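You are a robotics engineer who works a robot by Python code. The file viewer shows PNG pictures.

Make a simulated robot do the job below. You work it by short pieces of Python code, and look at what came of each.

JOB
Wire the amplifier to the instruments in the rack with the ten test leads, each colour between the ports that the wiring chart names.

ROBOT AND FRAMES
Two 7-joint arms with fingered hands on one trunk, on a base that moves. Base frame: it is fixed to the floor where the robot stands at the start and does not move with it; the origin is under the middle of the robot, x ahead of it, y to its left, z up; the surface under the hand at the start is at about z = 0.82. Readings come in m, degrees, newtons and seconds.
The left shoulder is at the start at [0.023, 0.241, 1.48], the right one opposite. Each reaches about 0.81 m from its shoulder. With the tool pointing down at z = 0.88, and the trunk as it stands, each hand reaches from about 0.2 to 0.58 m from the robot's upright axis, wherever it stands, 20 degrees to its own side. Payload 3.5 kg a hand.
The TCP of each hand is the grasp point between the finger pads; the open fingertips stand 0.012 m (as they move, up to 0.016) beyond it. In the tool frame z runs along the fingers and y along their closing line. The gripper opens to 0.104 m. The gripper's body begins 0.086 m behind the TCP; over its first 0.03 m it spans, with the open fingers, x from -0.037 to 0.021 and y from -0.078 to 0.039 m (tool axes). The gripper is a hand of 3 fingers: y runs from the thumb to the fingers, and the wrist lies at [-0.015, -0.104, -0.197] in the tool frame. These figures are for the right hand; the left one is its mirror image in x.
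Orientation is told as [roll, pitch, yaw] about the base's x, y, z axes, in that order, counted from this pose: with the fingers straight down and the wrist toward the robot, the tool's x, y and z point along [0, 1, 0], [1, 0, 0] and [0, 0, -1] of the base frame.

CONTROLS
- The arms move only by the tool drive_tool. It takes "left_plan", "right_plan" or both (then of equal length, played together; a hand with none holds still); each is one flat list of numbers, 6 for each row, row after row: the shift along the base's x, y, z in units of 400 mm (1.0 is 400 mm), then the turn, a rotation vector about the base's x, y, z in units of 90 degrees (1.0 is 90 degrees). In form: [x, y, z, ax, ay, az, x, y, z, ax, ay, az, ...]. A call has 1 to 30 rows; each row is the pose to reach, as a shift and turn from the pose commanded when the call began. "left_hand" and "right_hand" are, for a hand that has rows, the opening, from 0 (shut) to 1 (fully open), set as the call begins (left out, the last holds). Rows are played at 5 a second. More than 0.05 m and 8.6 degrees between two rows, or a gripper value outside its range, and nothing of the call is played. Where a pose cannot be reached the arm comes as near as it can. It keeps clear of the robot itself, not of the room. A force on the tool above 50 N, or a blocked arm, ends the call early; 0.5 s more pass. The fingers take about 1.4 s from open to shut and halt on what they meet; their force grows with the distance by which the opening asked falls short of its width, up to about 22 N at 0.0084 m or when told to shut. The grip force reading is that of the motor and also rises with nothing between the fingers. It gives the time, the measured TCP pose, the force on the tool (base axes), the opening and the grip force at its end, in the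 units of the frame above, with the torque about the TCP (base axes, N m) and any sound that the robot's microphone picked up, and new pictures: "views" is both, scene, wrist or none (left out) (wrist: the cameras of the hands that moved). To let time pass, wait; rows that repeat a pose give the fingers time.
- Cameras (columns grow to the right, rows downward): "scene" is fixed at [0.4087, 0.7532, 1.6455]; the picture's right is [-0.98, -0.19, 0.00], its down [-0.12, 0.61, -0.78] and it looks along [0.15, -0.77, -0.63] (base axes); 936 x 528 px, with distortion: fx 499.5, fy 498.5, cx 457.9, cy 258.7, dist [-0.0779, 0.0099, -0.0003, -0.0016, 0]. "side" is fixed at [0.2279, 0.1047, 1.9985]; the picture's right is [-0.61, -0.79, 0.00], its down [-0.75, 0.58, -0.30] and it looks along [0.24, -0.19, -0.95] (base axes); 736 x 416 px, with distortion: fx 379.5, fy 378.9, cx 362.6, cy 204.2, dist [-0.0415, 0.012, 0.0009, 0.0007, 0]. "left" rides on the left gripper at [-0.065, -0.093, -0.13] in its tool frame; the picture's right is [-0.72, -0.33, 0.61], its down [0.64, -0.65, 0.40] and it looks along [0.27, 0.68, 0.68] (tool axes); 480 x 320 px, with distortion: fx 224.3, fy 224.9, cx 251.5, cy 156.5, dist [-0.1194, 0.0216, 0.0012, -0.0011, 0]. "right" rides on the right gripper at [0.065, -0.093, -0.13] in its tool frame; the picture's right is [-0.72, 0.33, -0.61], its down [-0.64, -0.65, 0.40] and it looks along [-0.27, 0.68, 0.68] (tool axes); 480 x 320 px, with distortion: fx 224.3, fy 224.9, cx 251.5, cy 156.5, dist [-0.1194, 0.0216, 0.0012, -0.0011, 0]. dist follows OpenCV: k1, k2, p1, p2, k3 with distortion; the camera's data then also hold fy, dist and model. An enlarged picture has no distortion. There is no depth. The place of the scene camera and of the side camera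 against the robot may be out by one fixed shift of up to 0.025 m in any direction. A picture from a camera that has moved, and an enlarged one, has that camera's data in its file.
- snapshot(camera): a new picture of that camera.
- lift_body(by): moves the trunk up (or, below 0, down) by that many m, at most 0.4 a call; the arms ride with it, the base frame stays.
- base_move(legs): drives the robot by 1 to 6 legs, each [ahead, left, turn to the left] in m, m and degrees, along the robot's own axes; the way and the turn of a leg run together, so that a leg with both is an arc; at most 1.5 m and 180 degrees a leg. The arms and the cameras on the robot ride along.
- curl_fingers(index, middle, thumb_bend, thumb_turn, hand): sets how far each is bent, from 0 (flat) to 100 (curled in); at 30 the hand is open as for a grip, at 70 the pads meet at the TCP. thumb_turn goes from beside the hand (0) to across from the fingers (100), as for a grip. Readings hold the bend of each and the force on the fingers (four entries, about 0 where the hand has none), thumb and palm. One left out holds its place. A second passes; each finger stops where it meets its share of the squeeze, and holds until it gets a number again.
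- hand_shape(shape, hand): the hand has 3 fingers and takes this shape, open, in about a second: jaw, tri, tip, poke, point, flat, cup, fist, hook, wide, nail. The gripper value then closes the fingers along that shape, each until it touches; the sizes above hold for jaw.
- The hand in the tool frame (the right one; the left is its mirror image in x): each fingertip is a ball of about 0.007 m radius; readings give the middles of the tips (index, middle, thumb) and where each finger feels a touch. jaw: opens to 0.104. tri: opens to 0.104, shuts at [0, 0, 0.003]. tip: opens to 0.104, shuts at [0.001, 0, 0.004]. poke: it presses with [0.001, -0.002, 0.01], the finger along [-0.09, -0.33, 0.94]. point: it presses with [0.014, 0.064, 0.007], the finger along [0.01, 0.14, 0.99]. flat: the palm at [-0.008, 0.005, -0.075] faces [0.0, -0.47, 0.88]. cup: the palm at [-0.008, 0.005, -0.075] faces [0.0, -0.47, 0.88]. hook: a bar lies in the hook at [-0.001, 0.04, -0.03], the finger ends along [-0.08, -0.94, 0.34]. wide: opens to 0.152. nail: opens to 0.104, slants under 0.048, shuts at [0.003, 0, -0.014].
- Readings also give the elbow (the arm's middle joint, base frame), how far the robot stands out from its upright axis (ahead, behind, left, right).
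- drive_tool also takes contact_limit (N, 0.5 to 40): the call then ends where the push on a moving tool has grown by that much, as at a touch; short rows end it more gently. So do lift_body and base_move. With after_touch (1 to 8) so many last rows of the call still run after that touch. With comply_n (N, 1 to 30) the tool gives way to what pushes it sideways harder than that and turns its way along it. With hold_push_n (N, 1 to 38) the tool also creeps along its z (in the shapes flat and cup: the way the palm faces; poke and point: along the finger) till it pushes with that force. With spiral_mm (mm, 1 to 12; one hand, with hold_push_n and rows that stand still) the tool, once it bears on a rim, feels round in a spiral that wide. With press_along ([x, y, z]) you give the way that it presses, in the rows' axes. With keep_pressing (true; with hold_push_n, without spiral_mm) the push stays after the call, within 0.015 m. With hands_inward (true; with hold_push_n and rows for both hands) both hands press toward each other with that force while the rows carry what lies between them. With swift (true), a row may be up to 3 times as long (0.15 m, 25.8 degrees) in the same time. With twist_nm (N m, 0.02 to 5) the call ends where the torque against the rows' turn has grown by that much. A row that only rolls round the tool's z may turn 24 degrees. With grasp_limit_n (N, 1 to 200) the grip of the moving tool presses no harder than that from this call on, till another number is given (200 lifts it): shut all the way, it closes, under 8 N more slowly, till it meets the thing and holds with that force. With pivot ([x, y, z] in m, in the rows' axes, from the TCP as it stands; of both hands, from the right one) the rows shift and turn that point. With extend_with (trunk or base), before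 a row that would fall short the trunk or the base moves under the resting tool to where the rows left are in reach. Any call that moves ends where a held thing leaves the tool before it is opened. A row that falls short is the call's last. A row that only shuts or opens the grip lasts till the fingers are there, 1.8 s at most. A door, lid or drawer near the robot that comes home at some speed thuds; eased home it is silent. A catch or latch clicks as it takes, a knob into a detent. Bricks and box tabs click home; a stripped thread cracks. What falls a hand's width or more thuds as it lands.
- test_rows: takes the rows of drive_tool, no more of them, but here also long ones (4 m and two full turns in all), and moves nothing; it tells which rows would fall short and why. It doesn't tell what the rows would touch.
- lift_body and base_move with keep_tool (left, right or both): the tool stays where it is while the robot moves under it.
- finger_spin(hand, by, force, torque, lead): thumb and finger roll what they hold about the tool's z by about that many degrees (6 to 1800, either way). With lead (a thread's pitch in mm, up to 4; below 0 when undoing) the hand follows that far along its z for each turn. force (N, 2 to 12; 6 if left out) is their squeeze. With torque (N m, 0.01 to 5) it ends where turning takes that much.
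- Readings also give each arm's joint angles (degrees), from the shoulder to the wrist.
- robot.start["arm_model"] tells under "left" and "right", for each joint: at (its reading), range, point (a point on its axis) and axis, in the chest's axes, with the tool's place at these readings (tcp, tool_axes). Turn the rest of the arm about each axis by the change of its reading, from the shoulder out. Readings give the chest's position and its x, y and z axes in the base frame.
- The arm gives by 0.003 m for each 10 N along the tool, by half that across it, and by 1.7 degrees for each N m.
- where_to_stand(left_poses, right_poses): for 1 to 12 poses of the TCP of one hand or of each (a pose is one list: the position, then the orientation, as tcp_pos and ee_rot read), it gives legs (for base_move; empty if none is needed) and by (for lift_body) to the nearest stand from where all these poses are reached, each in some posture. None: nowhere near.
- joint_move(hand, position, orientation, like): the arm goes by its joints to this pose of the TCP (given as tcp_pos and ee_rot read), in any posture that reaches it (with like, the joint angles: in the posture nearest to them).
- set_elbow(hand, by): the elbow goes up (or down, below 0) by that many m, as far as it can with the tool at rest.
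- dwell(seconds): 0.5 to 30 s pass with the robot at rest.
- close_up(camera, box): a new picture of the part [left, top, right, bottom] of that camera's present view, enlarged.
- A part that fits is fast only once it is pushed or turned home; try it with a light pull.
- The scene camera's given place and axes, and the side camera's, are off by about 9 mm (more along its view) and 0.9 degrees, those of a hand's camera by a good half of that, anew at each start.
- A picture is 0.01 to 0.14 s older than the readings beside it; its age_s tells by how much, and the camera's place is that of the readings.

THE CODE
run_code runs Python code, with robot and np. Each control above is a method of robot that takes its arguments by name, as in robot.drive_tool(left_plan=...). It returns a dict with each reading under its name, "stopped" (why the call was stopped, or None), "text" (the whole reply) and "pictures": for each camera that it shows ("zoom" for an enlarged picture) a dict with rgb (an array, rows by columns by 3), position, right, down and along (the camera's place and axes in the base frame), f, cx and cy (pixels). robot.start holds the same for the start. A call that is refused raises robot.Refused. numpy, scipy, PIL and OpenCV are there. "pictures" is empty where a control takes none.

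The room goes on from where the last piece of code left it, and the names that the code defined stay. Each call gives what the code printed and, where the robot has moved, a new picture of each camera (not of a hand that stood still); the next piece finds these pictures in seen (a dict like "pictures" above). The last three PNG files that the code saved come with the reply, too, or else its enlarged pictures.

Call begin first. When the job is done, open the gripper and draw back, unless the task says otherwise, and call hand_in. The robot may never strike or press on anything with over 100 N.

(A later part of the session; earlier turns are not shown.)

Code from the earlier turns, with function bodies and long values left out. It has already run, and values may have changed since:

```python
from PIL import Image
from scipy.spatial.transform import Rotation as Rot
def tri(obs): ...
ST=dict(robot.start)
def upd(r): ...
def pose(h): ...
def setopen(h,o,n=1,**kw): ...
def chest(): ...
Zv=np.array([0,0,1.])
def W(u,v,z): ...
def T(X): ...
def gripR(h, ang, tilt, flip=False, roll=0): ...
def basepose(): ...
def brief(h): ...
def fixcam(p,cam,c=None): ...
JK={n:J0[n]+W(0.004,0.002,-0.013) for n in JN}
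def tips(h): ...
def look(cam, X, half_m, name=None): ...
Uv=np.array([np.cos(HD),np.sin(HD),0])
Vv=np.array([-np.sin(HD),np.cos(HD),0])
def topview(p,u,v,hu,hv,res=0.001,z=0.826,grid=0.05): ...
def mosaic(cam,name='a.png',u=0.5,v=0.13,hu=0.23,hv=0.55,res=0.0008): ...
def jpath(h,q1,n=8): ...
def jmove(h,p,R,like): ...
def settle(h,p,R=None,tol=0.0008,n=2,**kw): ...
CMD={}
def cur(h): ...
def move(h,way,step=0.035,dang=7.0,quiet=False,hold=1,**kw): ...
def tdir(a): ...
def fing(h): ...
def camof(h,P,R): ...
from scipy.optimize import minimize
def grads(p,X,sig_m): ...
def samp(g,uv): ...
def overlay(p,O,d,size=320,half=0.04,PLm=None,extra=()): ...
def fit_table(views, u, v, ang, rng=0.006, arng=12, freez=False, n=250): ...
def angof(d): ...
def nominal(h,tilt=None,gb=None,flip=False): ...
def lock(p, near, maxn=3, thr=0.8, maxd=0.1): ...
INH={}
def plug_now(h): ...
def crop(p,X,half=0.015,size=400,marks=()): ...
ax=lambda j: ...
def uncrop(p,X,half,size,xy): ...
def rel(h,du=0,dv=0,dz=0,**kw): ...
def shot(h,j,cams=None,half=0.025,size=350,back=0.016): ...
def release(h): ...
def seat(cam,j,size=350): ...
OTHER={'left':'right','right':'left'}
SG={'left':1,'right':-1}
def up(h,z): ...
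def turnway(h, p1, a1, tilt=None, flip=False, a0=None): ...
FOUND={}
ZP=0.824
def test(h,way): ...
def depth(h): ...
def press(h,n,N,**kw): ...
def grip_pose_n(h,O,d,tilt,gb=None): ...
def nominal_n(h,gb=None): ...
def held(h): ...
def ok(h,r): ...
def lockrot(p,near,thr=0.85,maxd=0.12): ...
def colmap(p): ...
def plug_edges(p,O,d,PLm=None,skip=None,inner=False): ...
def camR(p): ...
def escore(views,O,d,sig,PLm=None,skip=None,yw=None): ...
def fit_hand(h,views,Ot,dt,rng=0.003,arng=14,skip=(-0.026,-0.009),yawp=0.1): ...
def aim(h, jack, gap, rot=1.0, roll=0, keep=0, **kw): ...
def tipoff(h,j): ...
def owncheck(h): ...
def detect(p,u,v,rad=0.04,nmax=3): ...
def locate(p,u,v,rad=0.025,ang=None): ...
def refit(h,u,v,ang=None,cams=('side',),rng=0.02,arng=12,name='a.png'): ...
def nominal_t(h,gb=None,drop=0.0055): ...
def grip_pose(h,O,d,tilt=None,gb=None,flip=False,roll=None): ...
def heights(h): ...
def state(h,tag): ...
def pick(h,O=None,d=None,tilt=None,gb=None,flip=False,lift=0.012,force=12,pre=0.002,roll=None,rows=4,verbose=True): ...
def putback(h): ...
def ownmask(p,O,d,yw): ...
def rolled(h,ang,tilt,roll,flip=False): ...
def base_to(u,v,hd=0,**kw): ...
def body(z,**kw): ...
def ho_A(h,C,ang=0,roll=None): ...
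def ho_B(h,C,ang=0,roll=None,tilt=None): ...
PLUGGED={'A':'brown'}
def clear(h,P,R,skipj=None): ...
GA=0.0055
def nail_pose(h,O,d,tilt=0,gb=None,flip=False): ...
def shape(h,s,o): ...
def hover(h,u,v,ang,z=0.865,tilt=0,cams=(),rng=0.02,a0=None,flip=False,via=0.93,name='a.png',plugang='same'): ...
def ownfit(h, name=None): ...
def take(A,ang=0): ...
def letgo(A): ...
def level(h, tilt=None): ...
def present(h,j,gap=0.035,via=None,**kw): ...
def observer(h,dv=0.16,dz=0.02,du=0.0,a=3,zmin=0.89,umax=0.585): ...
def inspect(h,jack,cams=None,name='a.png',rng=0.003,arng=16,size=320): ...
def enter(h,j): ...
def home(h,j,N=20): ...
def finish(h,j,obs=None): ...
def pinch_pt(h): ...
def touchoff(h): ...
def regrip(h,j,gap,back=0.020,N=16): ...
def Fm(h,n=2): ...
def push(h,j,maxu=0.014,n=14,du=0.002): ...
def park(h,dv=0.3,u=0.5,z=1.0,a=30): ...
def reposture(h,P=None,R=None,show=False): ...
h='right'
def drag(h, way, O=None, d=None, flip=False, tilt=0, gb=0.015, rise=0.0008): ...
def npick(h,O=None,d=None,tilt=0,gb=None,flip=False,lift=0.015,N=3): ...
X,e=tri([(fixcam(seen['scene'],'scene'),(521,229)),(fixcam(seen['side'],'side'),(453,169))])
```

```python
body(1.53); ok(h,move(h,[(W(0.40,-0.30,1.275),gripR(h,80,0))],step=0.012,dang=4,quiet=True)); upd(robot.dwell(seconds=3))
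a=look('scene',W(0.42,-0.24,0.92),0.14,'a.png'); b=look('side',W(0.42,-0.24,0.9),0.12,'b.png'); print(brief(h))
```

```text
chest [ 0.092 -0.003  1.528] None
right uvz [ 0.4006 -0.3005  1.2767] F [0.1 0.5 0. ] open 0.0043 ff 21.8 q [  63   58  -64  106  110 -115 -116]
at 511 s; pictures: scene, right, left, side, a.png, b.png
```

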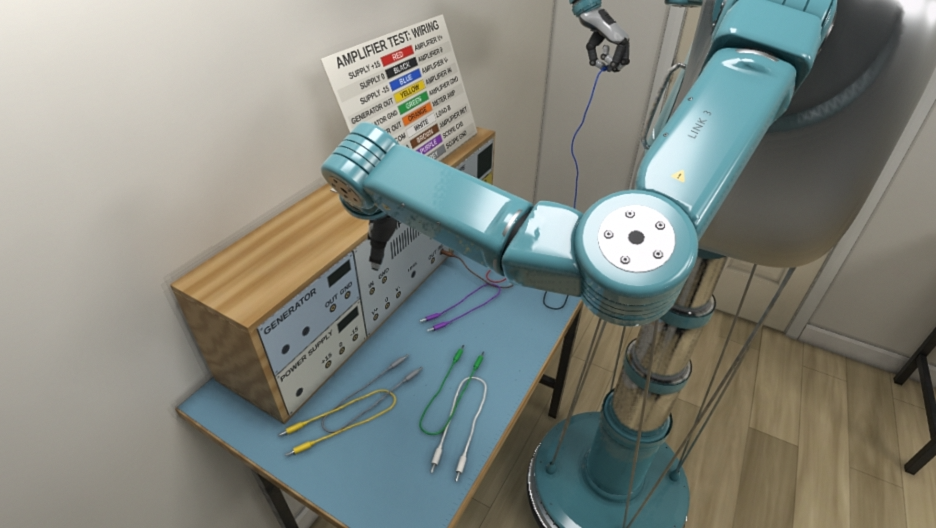

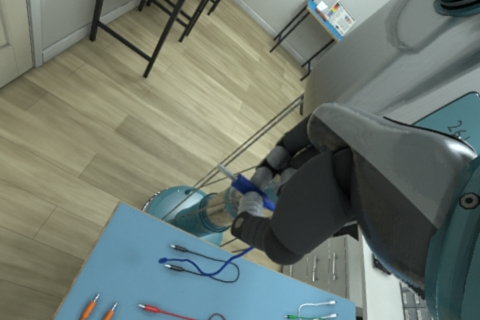

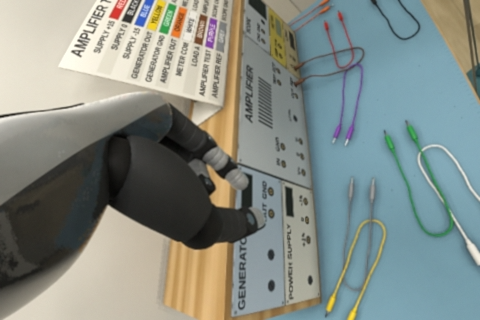

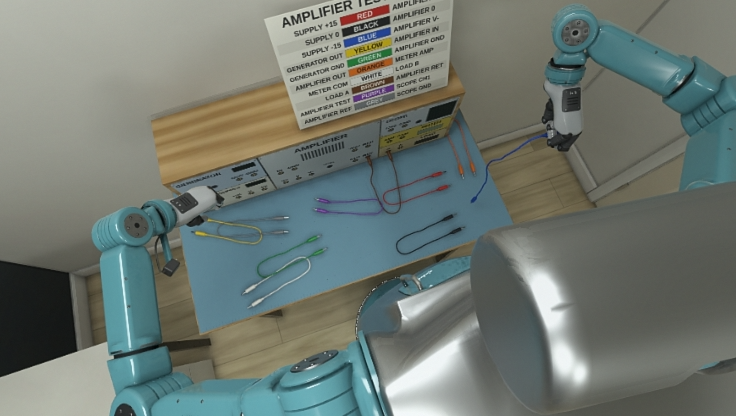

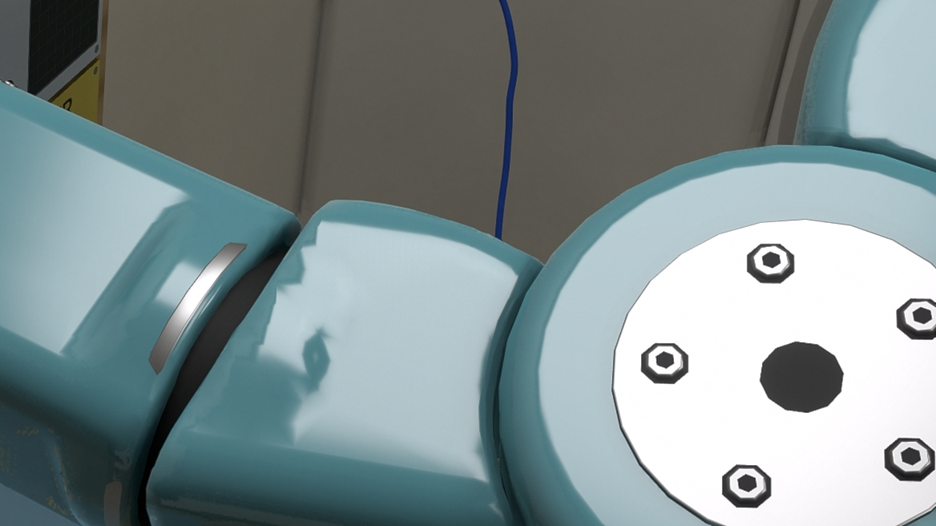

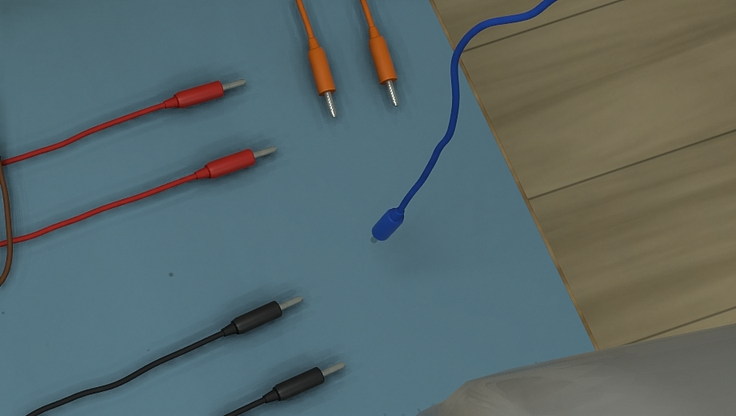

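```python
def putdown(h,u,v,R=None,op=0.19):
    nail=ST[h+'_shape']=='nail'; z=0.8135 if nail else 0.8325
    ok(h,move(h,[(W(u,v,z+0.02),R)],step=0.02,quiet=True))
    move(h,[(W(u,v,z-0.003),None)],step=0.003,contact_limit=2,quiet=True); print('down',heights(h))
    setopen(h,op,n=2); rel(h,0,0,0.07,quiet=True,step=0.02)
ok(h,move(h,[(W(0.41,-0.32,1.24),gripR(h,85,0)),(W(0.41,-0.26,1.2),None),(W(0.41,-0.17,1.15),None)],step=0.012,quiet=True))
body(1.36,keep_tool='right'); print(brief(h))
ok(h,move(h,[(W(0.42,-0.08,1.04),None),(W(0.45,-0.13,0.95),None),(W(0.46,-0.22,0.89),gripR(h,90,0))],step=0.015,quiet=True))
putdown(h,0.462,-0.27)
move(h,[(W(0.46,-0.3,0.98),gripR(h,20,5)),(W(0.46,-0.33,1.0),gripR(h,-40,10))],quiet=True); reposture(h)
mosaic('side',v=0.12,hv=0.52,u=0.49,hu=0.21);
```

```text
chest [ 0.103 -0.003  1.361] None
right uvz [ 0.4119 -0.1701  1.1531] F [ 0.  -0.3 -0.6] open 0.0042 ff 21.7 q [  78   38  -74  106  118 -109  -99]
down [8.  7.7]
reposture [-13.  50.   7. 121.  62. -63. -34.] worst (128, 'midPIP', 'rack')
right uvz [ 0.4598 -0.3318  0.9989] F [-0.6 -0.3 -0.1] open 0.022 ff 0.0 q [-13  52   5 121  62 -61 -33] None
at 538 s; pictures: scene, right, left, side, a.png
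```

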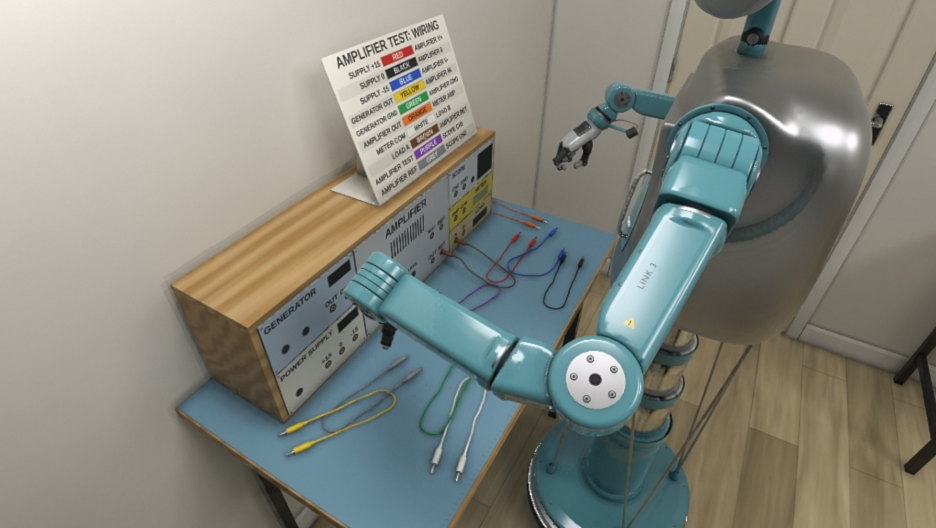

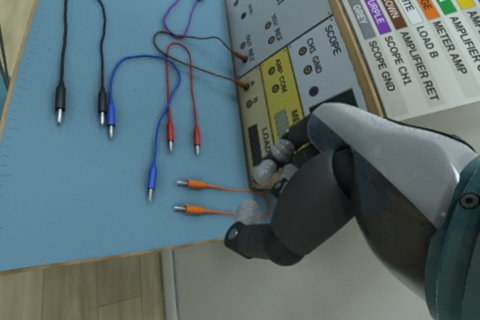

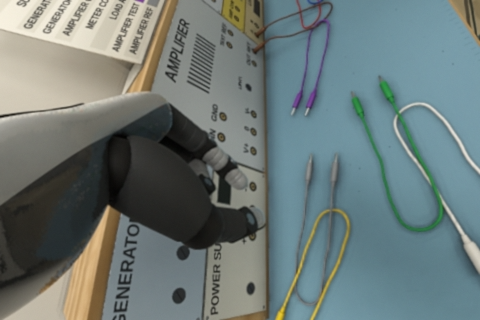

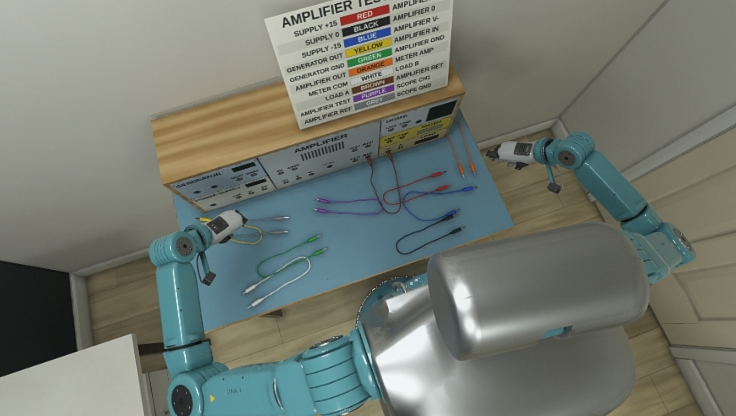

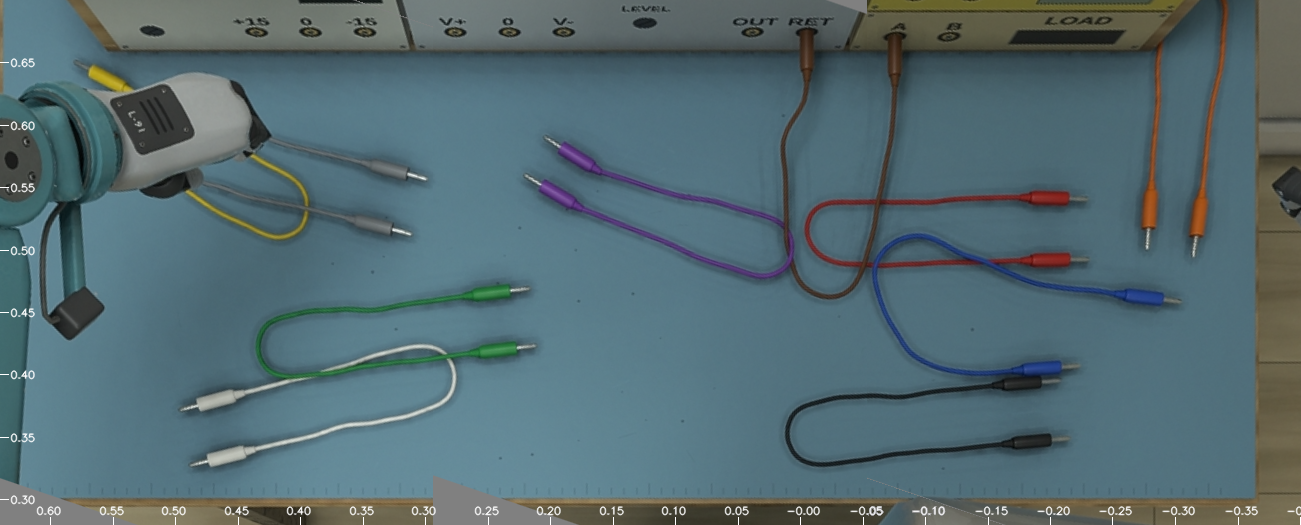

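```python
COL='white'; h='left'
move('right',[(W(0.46,-0.25,1.0),None)],quiet=True); move('left',[(W(0.46,0.3,1.0),gripR('left',60,0))],quiet=True)
base_to(0.0,0.2,0); shape(h,'nail',0.17)
s=hover(h,0.335,0.46,103)
```

```text
base [-0.001  0.196  1.035] None
left uvz [0.3337 0.463  0.8963] F [0.2 0.1 0.1] open 0.0184 ff 0.1 q [-17  22 -12 122  -4 -67  36] err [-1.3  3.   1.3] 0.3
plug front [0.3322 0.4734 0.824 ] centre [0.336 0.459] ang 104.0 score 0.68
at 549 s; pictures: scene, right, left, side, a.png
```

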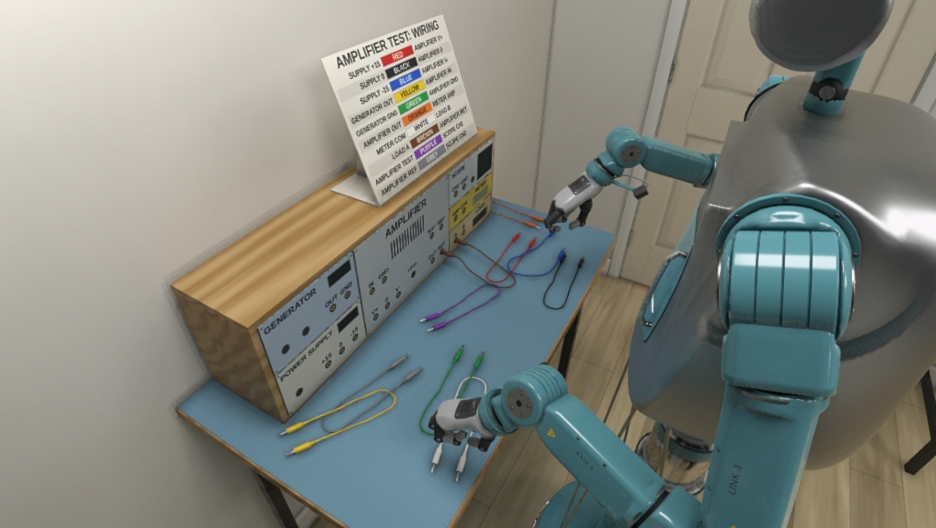

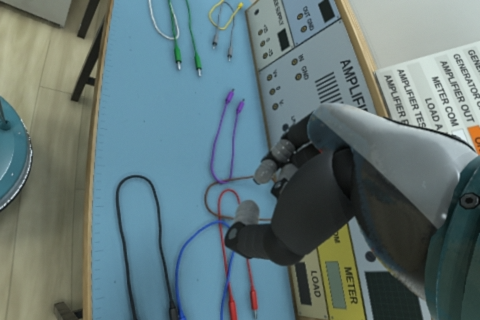

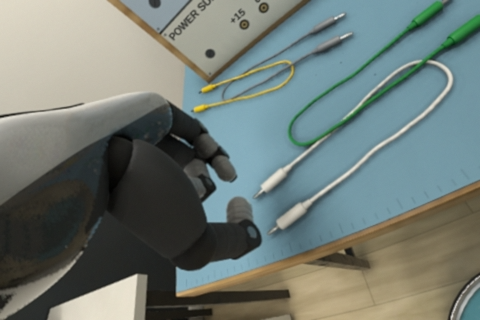

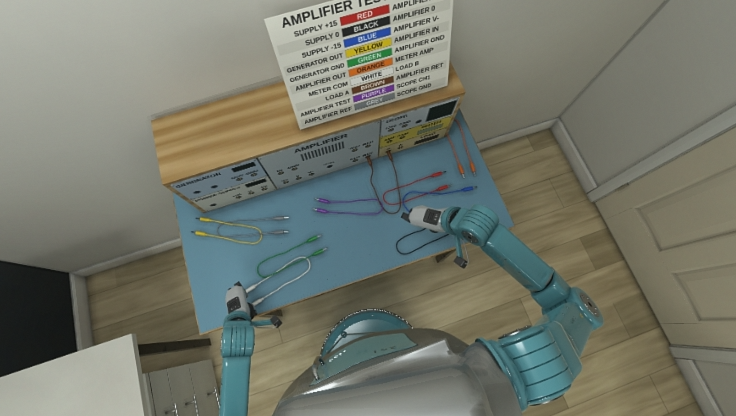

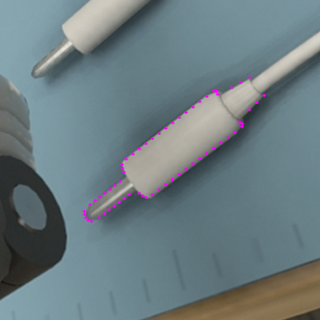

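```python
GA=0.006
if npick(h):
    ok(h,move(h,[(W(0.34,0.52,0.88),None),(W(0.37,0.56,0.98),None),(W(0.39,0.52,1.07),gripR(h,90,0))],step=0.015,quiet=True))
    a=look('side',W(0.4,0.38,0.85),0.13)
    body(1.57); ok(h,move(h,[(W(0.40,0.48,1.29),None)],step=0.015))
    b=look('side',W(0.4,0.38,0.85),0.13)
    Image.fromarray(np.hstack([a['rgb'],b['rgb']])).save('a.png')
```

```text
picked z 0.8270 Fz 0.3 tips above table [21.6 24.1] depth 0.0 open 0.005 ff 22.3 17.6 19.1 touch [-0.0018, 0.0034, -0.0123] [-0.0033, -0.0067, -0.0122]
chest [0.001 0.196 1.571] None
left uvz [0.4022 0.481  1.2908] F [-0.8  0.6 -0.3] open 0.0041 ff 22.5 q [ 14  43 -13 130  32 -91  33] err [2.2 1.  0.8] 0.1
at 570 s; pictures: scene, right, left, side, a.png
```

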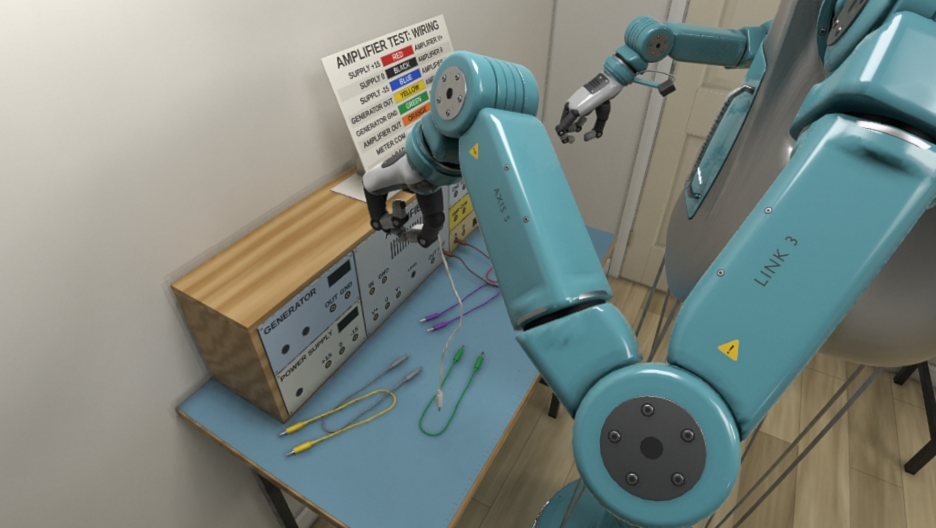

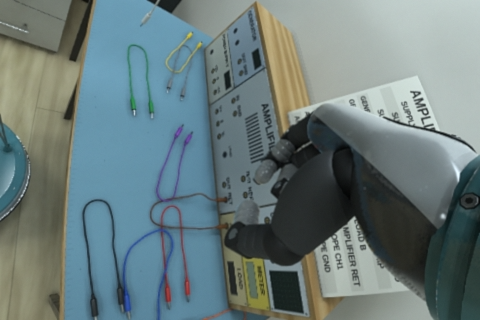

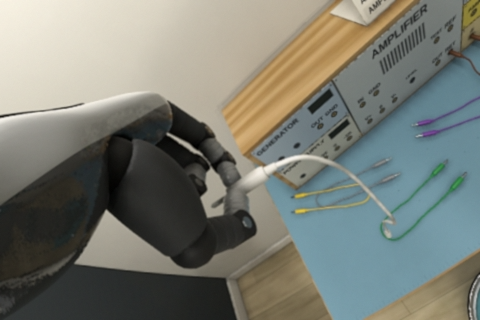

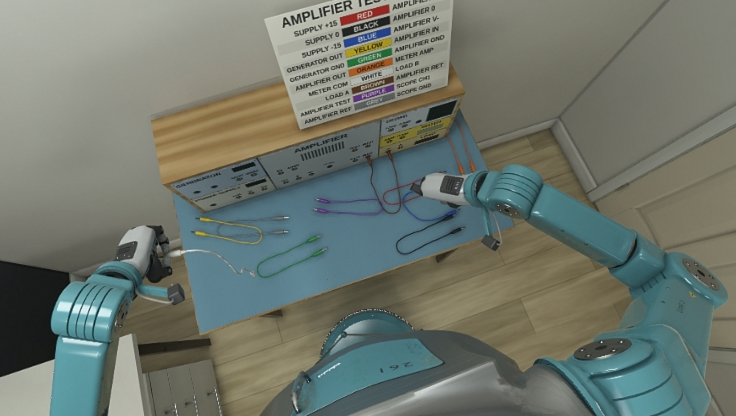

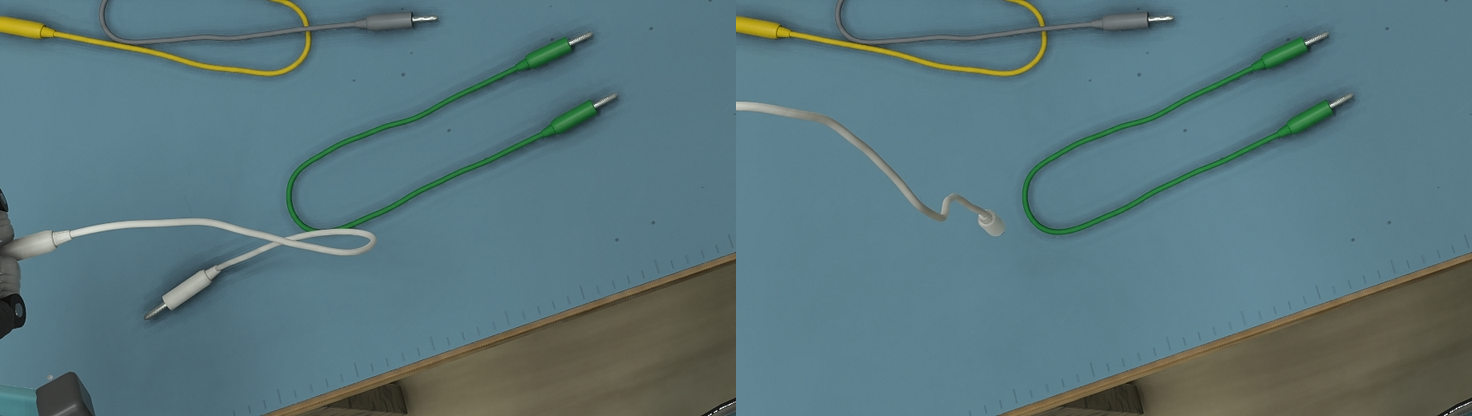

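```python
def hangpos(h,name=None):
    P,R=pose(h); Ow,dw=plug_now(h); return T(Ow-dw*0.07)
ok(h,move(h,[(W(0.34,0.42,1.29),None)],step=0.015,quiet=True))
base_to(0.07,0.0,0)
ok(h,move(h,[(W(0.385,0.225,1.29),None)],step=0.012,quiet=True)); upd(robot.dwell(seconds=2))
ok(h,move(h,[(W(0.385,0.225,1.235),None),(W(0.385,0.17,1.19),None),(W(0.40,0.11,1.13),None)],step=0.012,quiet=True))
body(1.35,keep_tool='left'); print(brief('left'),brief('right'))
HO=lambda: W(0.51,basepose()[1],0.96)
ok(h,move(h,[(W(0.45,0.06,1.04),gripR(h,45,0)),ho_A(h,HO())],step=0.015,dang=5,hold=2))
im,sc=ownfit(h,'b.png')
```

```text
base [0.075 0.003 1.035] None
SHORT -22.5, 125.8, 48.6, -58.6, -9.8]
right_elbow: [-0.0297, -0.5011, 1.3976]
left joints allow a turn about the tool's z of: [250.0, -20.0]
trunk travel left (down, up): [-0.664, 0.09]
robot x, y, heading: [0.0717, -0.0228, -18.4]
stands out: [0.405, 0.24, 0.491, 0.563]
chest position: [0.0699, -0.0223, 1.5698]
chest axes: [[0.9489, -0.3157, -0.0017], [0.3157, 0.9489, -0.0002], [0.0016, -0.0003, 1.0]]
chest [0.079 0.001 1.43 ] None
left uvz [0.3997 0.1102 1.1301] F [ 0.3 -0.9 -0.3] open 0.0041 ff 21.7 q [  13   15  -41  140   -6 -111   40] right uvz [ 0.4425 -0.2449  1.0739] F [1.3 0.6 1. ] open 0.022 ff 0.0 q [  3  57 -22 127  48 -58  -9]
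left uvz [ 0.5137 -0.0033  0.9507] F [-0.6  0.2 -1.2] open 0.004 ff 22.3 q [  39    3  -37   29  107  -69 -113] err [ 0.7 -0.2 -1.5] 0.1
own fit: pinch 4.2 mm behind front, height -3.8, pitch 7.2, score 0.25
at 594 s; pictures: scene, right, left, side, b.png
```

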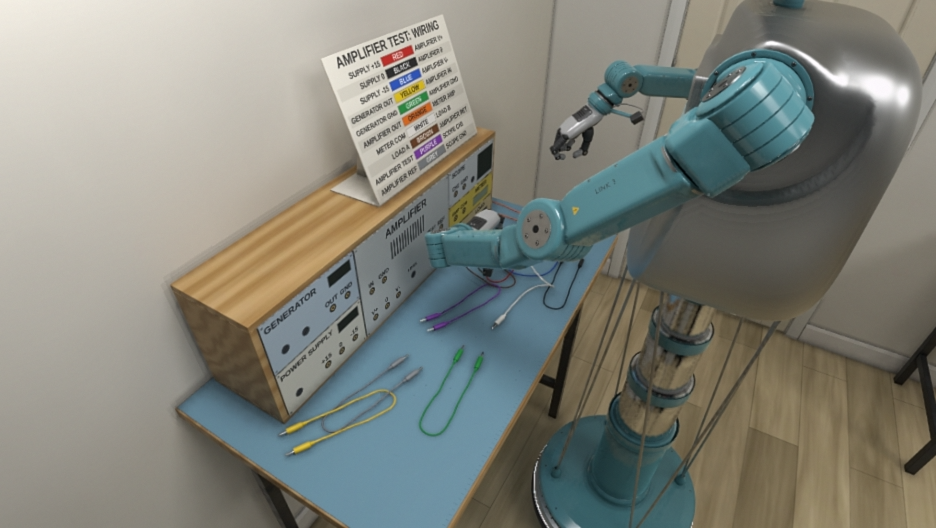

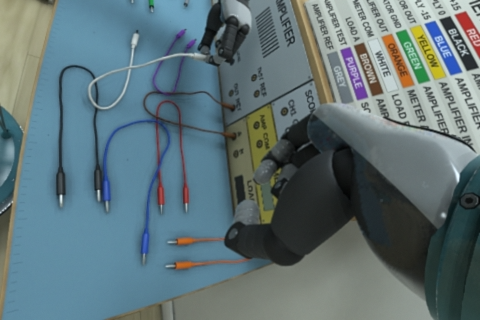

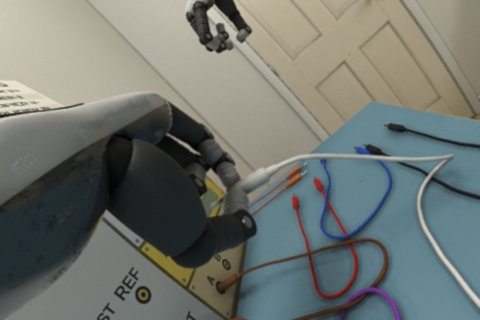

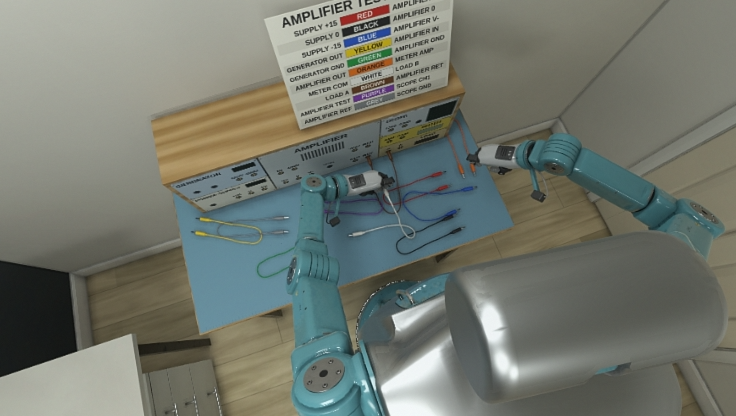

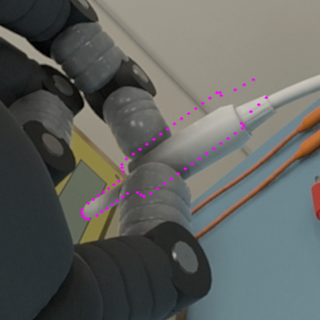

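```python
def multifit(h,views,n=1500,skip=(-0.013,0.0)):
    P,R=pose(h); O,d=INH[h]; t=np.array(ST[h+'_fingertips']); m=(t[0]+t[2])/2; gb=(O-m)@d
    d0=np.array([np.sign(d[0]),0,0]); e1=np.array([0,1.,0]); e2=np.array([0,0,-1.])
    def od(x):
        dd=d0+e2*np.tan(np.radians(x[3]*2))+e1*np.tan(np.radians(x[4]*2)); dd/=np.linalg.norm(dd); return m+(e2*x[1]+e1*x[2])*1e-3+dd*(gb+x[0]*1e-3),dd
    def cost(x,sig): O,dd=od(x); return -escore(views,P+R@O,R@dd,sig,skip=skip)+1e-3*(0.2*x[0]**2+0.8*(x[1]+1.5)**2+1.5*x[2]**2+0.3*x[4]**2)
    rs=np.random.RandomState(1); c=list(rs.randn(n,5)*[2.2,1.3,0.7,4.5,1.8]+[0,-1.5,0,2,0]); c=sorted(c,key=lambda x:cost(x,0.001))[:5]; best=None
    for x in c:
        for sig in(0.0008,0.0004):
            s=minimize(cost,x,args=(sig,),method='Nelder-Mead',options=dict(initial_simplex=np.vstack([x,x+np.eye(5)*sig*1e3]),xatol=0.05,fatol=5e-4,maxfev=200)); x=s.x
        if best is None or s.fun<best.fun: best=s
    INH[h]=od(best.x); x=best.x; sc=[round(float(escore([p],*plug_now(h),0.0004,skip=skip)),2) for p in views]
    print('held: pinch %.1f behind front, height %.1f, side %.1f, pitch %.0f yaw %.0f'%(gb*1e3+x[0],x[1],x[2],x[3]*2,x[4]*2),sc); return sc
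def view_ho(A):
    B=OTHER[A]; shape(B,'tip',0.21); X=T(plug_now(A)[0])
    r=move(B,[(W(X[0]+0.02,X[1]+SG[B]*0.13,X[2]+0.05),gripR(B,SG[B]*5,25))],quiet=True,hold=2)
    Ow,dw=plug_now(A); vs=[look(c,Ow-dw*0.015,0.04) for c in(B,A,'side')]; sc=multifit(A,vs)
    return [overlay(p,*plug_now(A),320,0.035) for p in vs],sc
body(1.35,keep_tool='left'); ok(h,move(h,[ho_A(h,HO())],quiet=True))
ims,sc=view_ho(h); Image.fromarray(np.hstack(ims)).save('a.png'); print(brief('right'))
```

```text
chest [0.088 0.002 1.351] None
held: pinch 6.0 behind front, height -4.8, side -0.1, pitch 16 yaw -2 [0.33, 0.41, 0.27]
right uvz [ 0.5315 -0.123   1.0092] F [-0.7 -0.5 -1.2] open 0.0225 ff 0.1 q [ 34  42 -46 111  57 -57 -44]
at 608 s; pictures: scene, right, side, a.png
```

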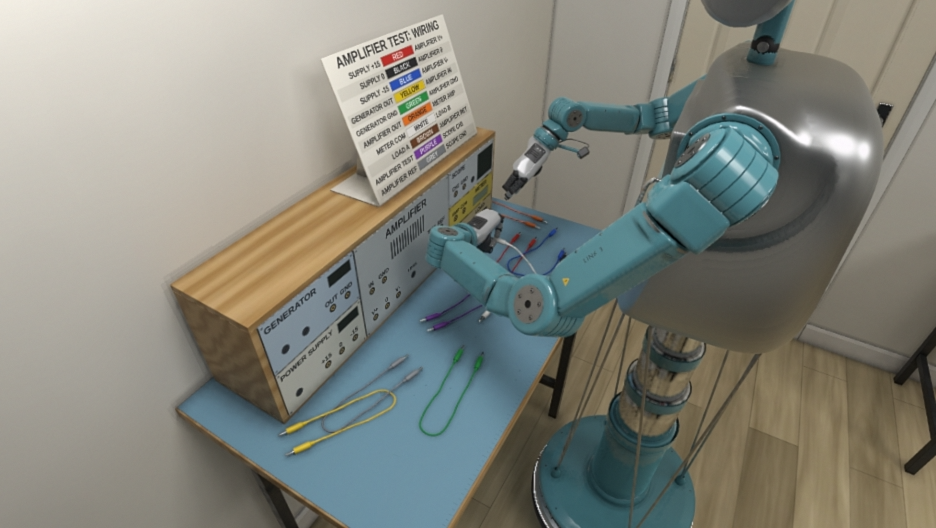

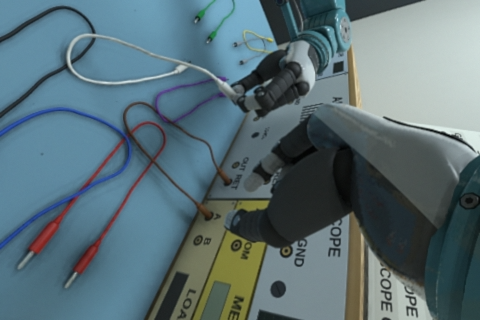

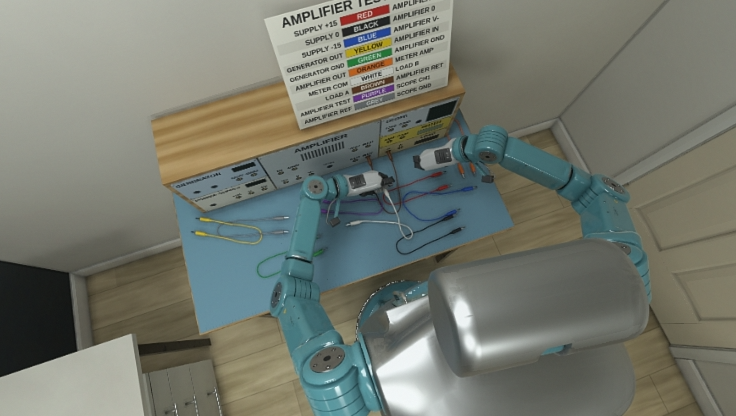

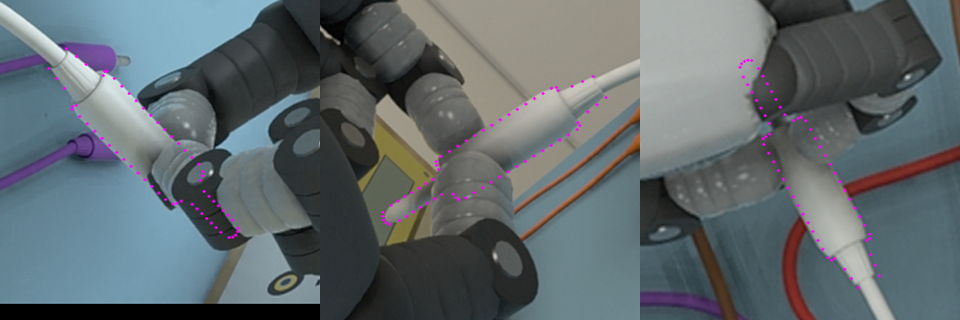

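```python
def take(A,ang=0):
    B=OTHER[A]; Ow,dw=plug_now(A); t=np.array(ST[A+'_fingertips']); gb=(INH[A][0]-(t[0]+t[2])/2)@INH[A][1]; g=min(0.0255,max(0.0215,gb+0.017))
    PB,RBm=ho_B(B,Ow-dw*g,ang); M=Rot.from_rotvec(np.cross(tdir(ang),dw)).as_matrix(); RBm=M@RBm; PB=Ow-dw*g-RBm@np.array([0,0,0.0036])
    out=Vv*SG[B]; way=[(PB-RBm[:,2]*0.06+out*0.04,RBm),(PB-RBm[:,2]*0.028,None)]; t=test(B,way+[(PB,None)])
    if not t.startswith('every row'): raise SystemExit(t)
    r=move(B,way,quiet=True,hold=2,step=0.025)
    e=PB-RBm[:,2]*0.028-pose(B)[0]
    if np.linalg.norm(e)>0.006: raise SystemExit('B short')
    r=move(B,[(PB+e*0.6,None)],step=0.004,contact_limit=2.5,hold=2,quiet=True)
    e=PB-pose(B)[0]
    if np.linalg.norm(e)>0.001 and not r['stopped']: move(B,[(cur(B)[0]+e*0.7,None)],quiet=True,hold=2,contact_limit=2.5); e=PB-pose(B)[0]
    print('B off',(RBm.T@e*1000).round(1),r['stopped'] and 'touch',max(ST[B+'_finger forces']))
    if np.linalg.norm(e)>0.003: raise SystemExit('B not there')
    setopen(B,0.0,n=4,grasp_limit_n=17); tt=ST[B+'_touch']
    P,R=pose(B); INH[B]=(R.T@(Ow-P),R.T@dw); print('B shut open',ST[B+'_opening'],'ff',ST[B+'_finger_force'],'touch',tt[0],tt[2])
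    if not held(B) or ST[B+'_opening']<0.0045: raise SystemExit('poor take')
def multifit_prior(): pass
def stage(A,j,**kw):
    B=OTHER[A]; letgo(A); print('B alone open',ST[B+'_opening'],'ff',ST[B+'_finger_force'],ST[B+'_touch'][0],ST[B+'_touch'][2])
    if not held(B): raise SystemExit('lost')
    present(B,j,**kw); observer(B); return inspect(B,j,name=None,arng=20)
take('left'); ims,sc=stage('left','B'); Image.fromarray(np.hstack(ims)).save('a.png')
```

```text
B off [-0.8  1.  -0.6] None 0.1
B shut open 0.0074 ff 17.3 touch [0.0029, 0.0057, 0.0039] [0.0013, -0.004, 0.0031]
B alone open 0.0062 ff 16.8 [0.004, 0.0051, 0.0041] [0.0037, -0.0042, 0.003]
tilt 35 clear at home (9, 'idxtip', 'A')
right uvz [ 0.5834 -0.1116  0.856 ] F [-0.4  0.1 -0.1] open 0.0064 ff 17.0 q [ 32  30 -57  77  65 -28 -78] err [ 0.4  0.4 -0.9] 0.3
fit [np.float64(0.42), np.float64(0.41)] dx [-0.1 -1.5 -3.9 -1.8 -1.1  0. ] yaw/pitch [-3.7 -2.3] tip-port [-34.9  -3.9  -6.3]
at 632 s; pictures: scene, right, left, side, a.png
```

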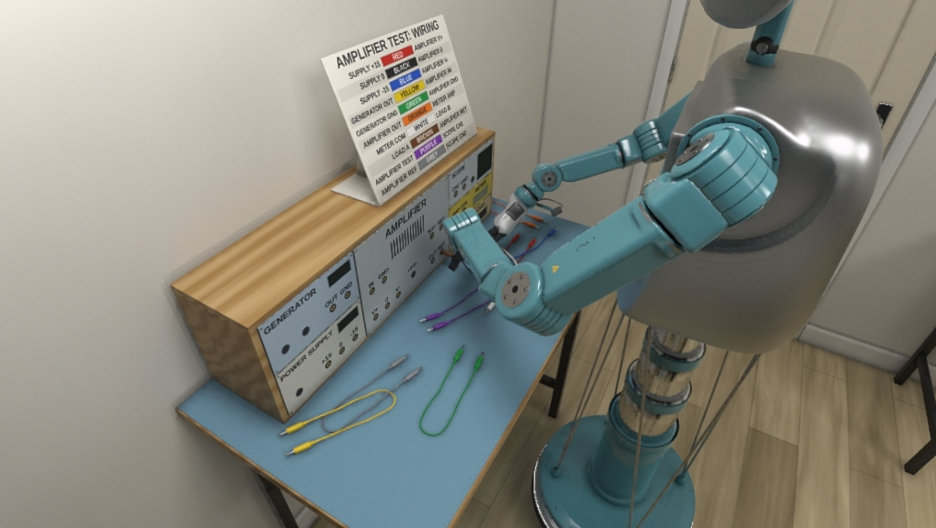

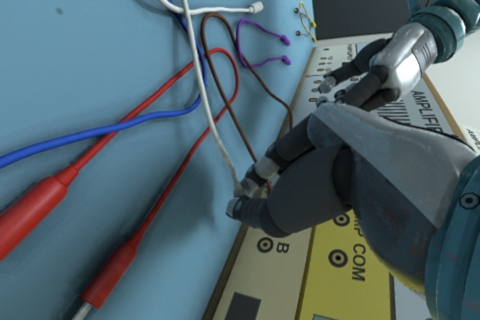

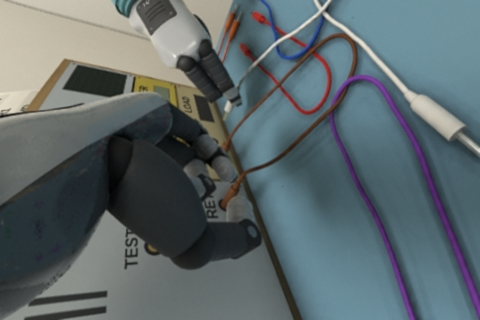

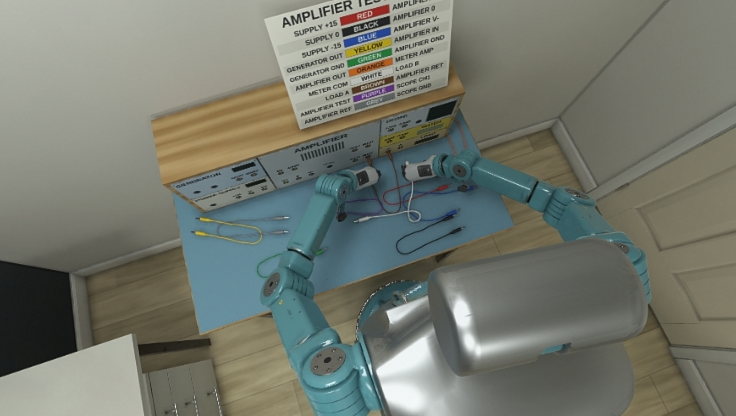

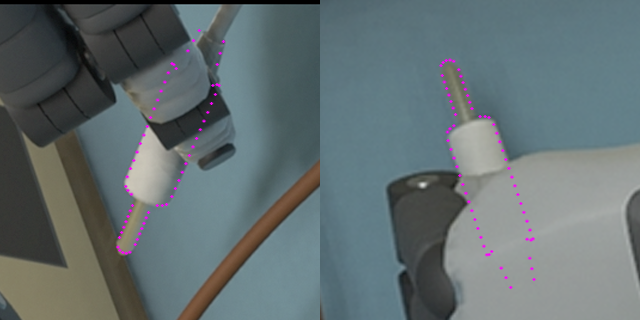

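```python
def push(h,j,maxu=0.014,n=14,du=0.002,until=None):
    X0=T(pinch_pt(h)-JK[j]); F=T(ST[h+'_force']); log=[]; res=False
    for i in range(n):
        r=rel(h,du if F[0]<-7 else 0.003,np.clip(F[1]*2e-4,-5e-4,5e-4),np.clip(F[2]*3e-4+(2e-4 if F[0]<-4 else 0),-8e-4,1.2e-3),step=0.002,quiet=True,hold=3); F=T(ST[h+'_force']); X=T(pinch_pt(h)-JK[j])
        log.append('%.0f/%.0f/%.0f'%(X[0]*1e3,-F[0],F[2]))
        if 'snap' in str(r.get('heard','')): res='snap'; break
        if until and until(F): res='until'; break
        if F[0]<-20 or X[0]-X0[0]>maxu or not held(h) or ST[h+'_opening']<0.004 or abs(X[2]-X0[2])>0.004: break
    print('  push (u/F/Fz)',' '.join(log),res,'open',ST[h+'_opening'],'touch',touchoff(h)); return res
def gapof(h,j):
    p=lock(look(OTHER[h],JK[j]-Uv*0.015,0.04),JK[j],maxn=2,maxd=0.09)[0]; q=look('side',JK[j]-Uv*0.01,0.04)
    gs=np.arange(-0.001,0.016,0.0005); sc=[escore([p,q],JK[j]-Uv*g,Uv,0.0006,skip=(-0.04,-0.013)) for g in gs]; return gs[int(np.argmax(sc))]
def insert(h,j):
    if not enter(h,j): return False
    setopen(h,0.0,n=1,grasp_limit_n=17)
    res=push(h,j,until=lambda F: tipoff(h,j)[0]>0.0115 and F[0]<-4 or F[0]<-8)
    if res=='until':
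        t=touchoff(h)
        if t is None or abs(t-0.4)>1.3:
            g=float(np.clip(0.017-tipoff(h,j)[0]+0.001,0.003,0.009)); f=T(ST[h+'_force'])[0]; rel(h,f*0.0005,quiet=True); regrip(h,j,g,back=0.022,N=20)
        else: setopen(h,0.0,n=1,grasp_limit_n=20)
        res=push(h,j,maxu=0.012)
    return res=='snap'
def seat(cam,j,size=320):
    p=look(cam,JK[j]-Uv*0.015,0.04); rv=lockrot(look(cam,JK[j],0.07),JK[j]) if cam in('left','right') else None
    if rv is not None:
        Rc=Rot.from_rotvec(rv).as_matrix()
        for k in('right','down','along'): p[k]=Rc@p[k]
    gs=np.arange(-0.002,0.016,0.00025); sc=[escore([p],JK[j]-Uv*g,Uv,0.0004) for g in gs]; g=gs[int(np.argmax(sc))]
    print('gap',j,cam,round(g*1000,1),'mm score %.2f'%max(sc)); return overlay(p,JK[j],Uv,size,0.03)
def complete(h,j,name='a.png',ims=()):
    ims=list(ims)
    if insert(h,j):
        release(h); PLUGGED[j]=COL; ims+=[seat(OTHER[h],j)]; done=True
    else: ims+=shot(h,j,[OTHER[h],'side'],size=320); done=False
    Image.fromarray(np.hstack(ims)).save(name); return done
complete('right','B')
```

```text
before port [-3.9 -0.7  0.5]
entered [ 5.7 -1.7 -0.2] F [-2.5  0.9  1. ]
  push (u/F/Fz) -27/3/-1 -26/4/0 -25/7/0 until open 0.0065 touch -0.1
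heard snap
  push (u/F/Fz) -23/10/1 -20/8/1 snap open 0.0068 touch 0.2
gap B left -1.2 mm score 0.30
at 653 s; pictures: scene, right, side, a.png
```

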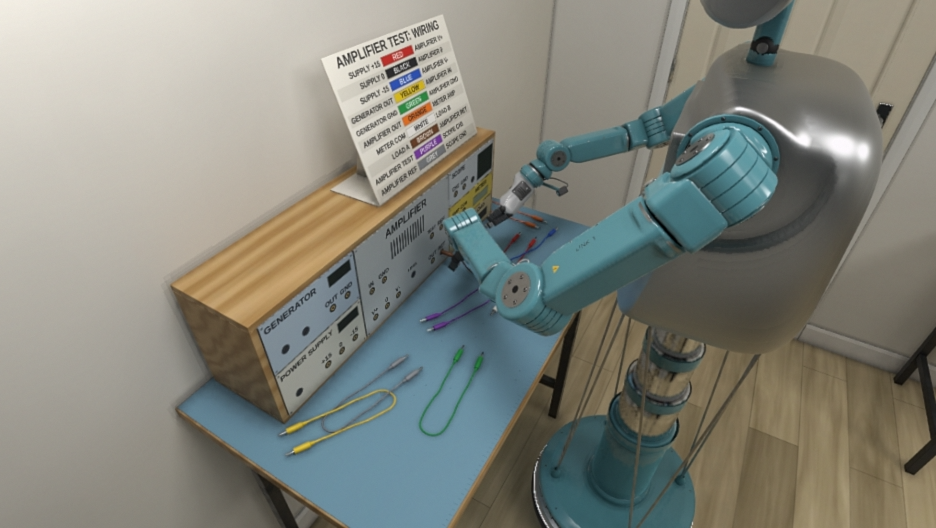

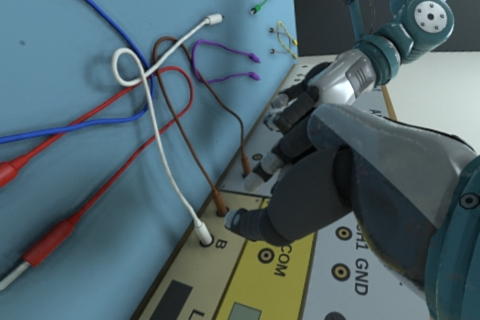

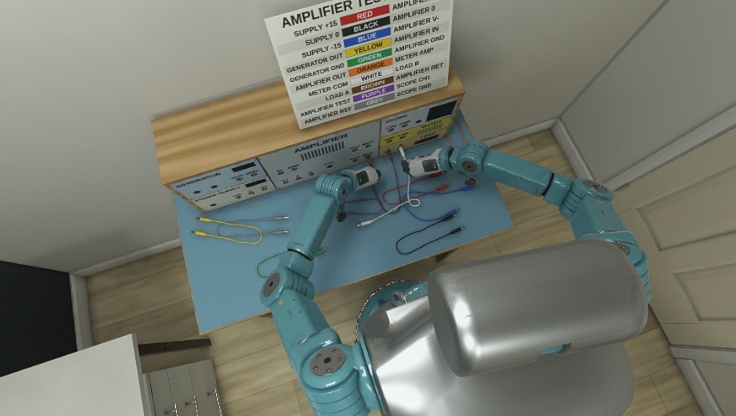

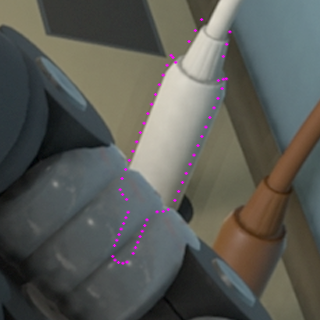

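```python
def where(u,v,rad=0.06,cam='side',ang=None):
    p=look(cam,W(u,v,ZP),rad+0.04); O,d,s=locate(p,u,v,rad,ang); c=T(O-d*0.015); print('seen at',c[:2].round(3),'ang %.0f score %.2f'%(angof(d)[0],s)); return c[0],c[1],angof(d)[0],s
def aside(h,dv=0.22,u=0.5,z=1.0,a=25):
    up(h,0.95); move(h,[(W(u,basepose()[1]+SG[h]*dv,z),gripR(h,SG[h]*a,10))],quiet=True)
aside('right'); aside('left',0.3,a=60)
u,v,a,s=where(0.45,0.1)
shape('left','nail',0.18)
if s>0.35: hover('left',u,v,a,cams=('scene',))
```

```text
seen at [0.463 0.074] ang 89 score 0.66
left uvz [0.4609 0.0747 0.897 ] F [-0.4  0.4  0.1] open 0.0178 ff 0.1 q [ 10  12 -44 108 -12 -77  45] err [-1.8  0.4  2. ] 0.3
plug front [0.4648 0.0881 0.824 ] centre [0.464 0.073] ang 88.6 score 0.64
at 662 s; pictures: scene, right, left, side, a.png
```

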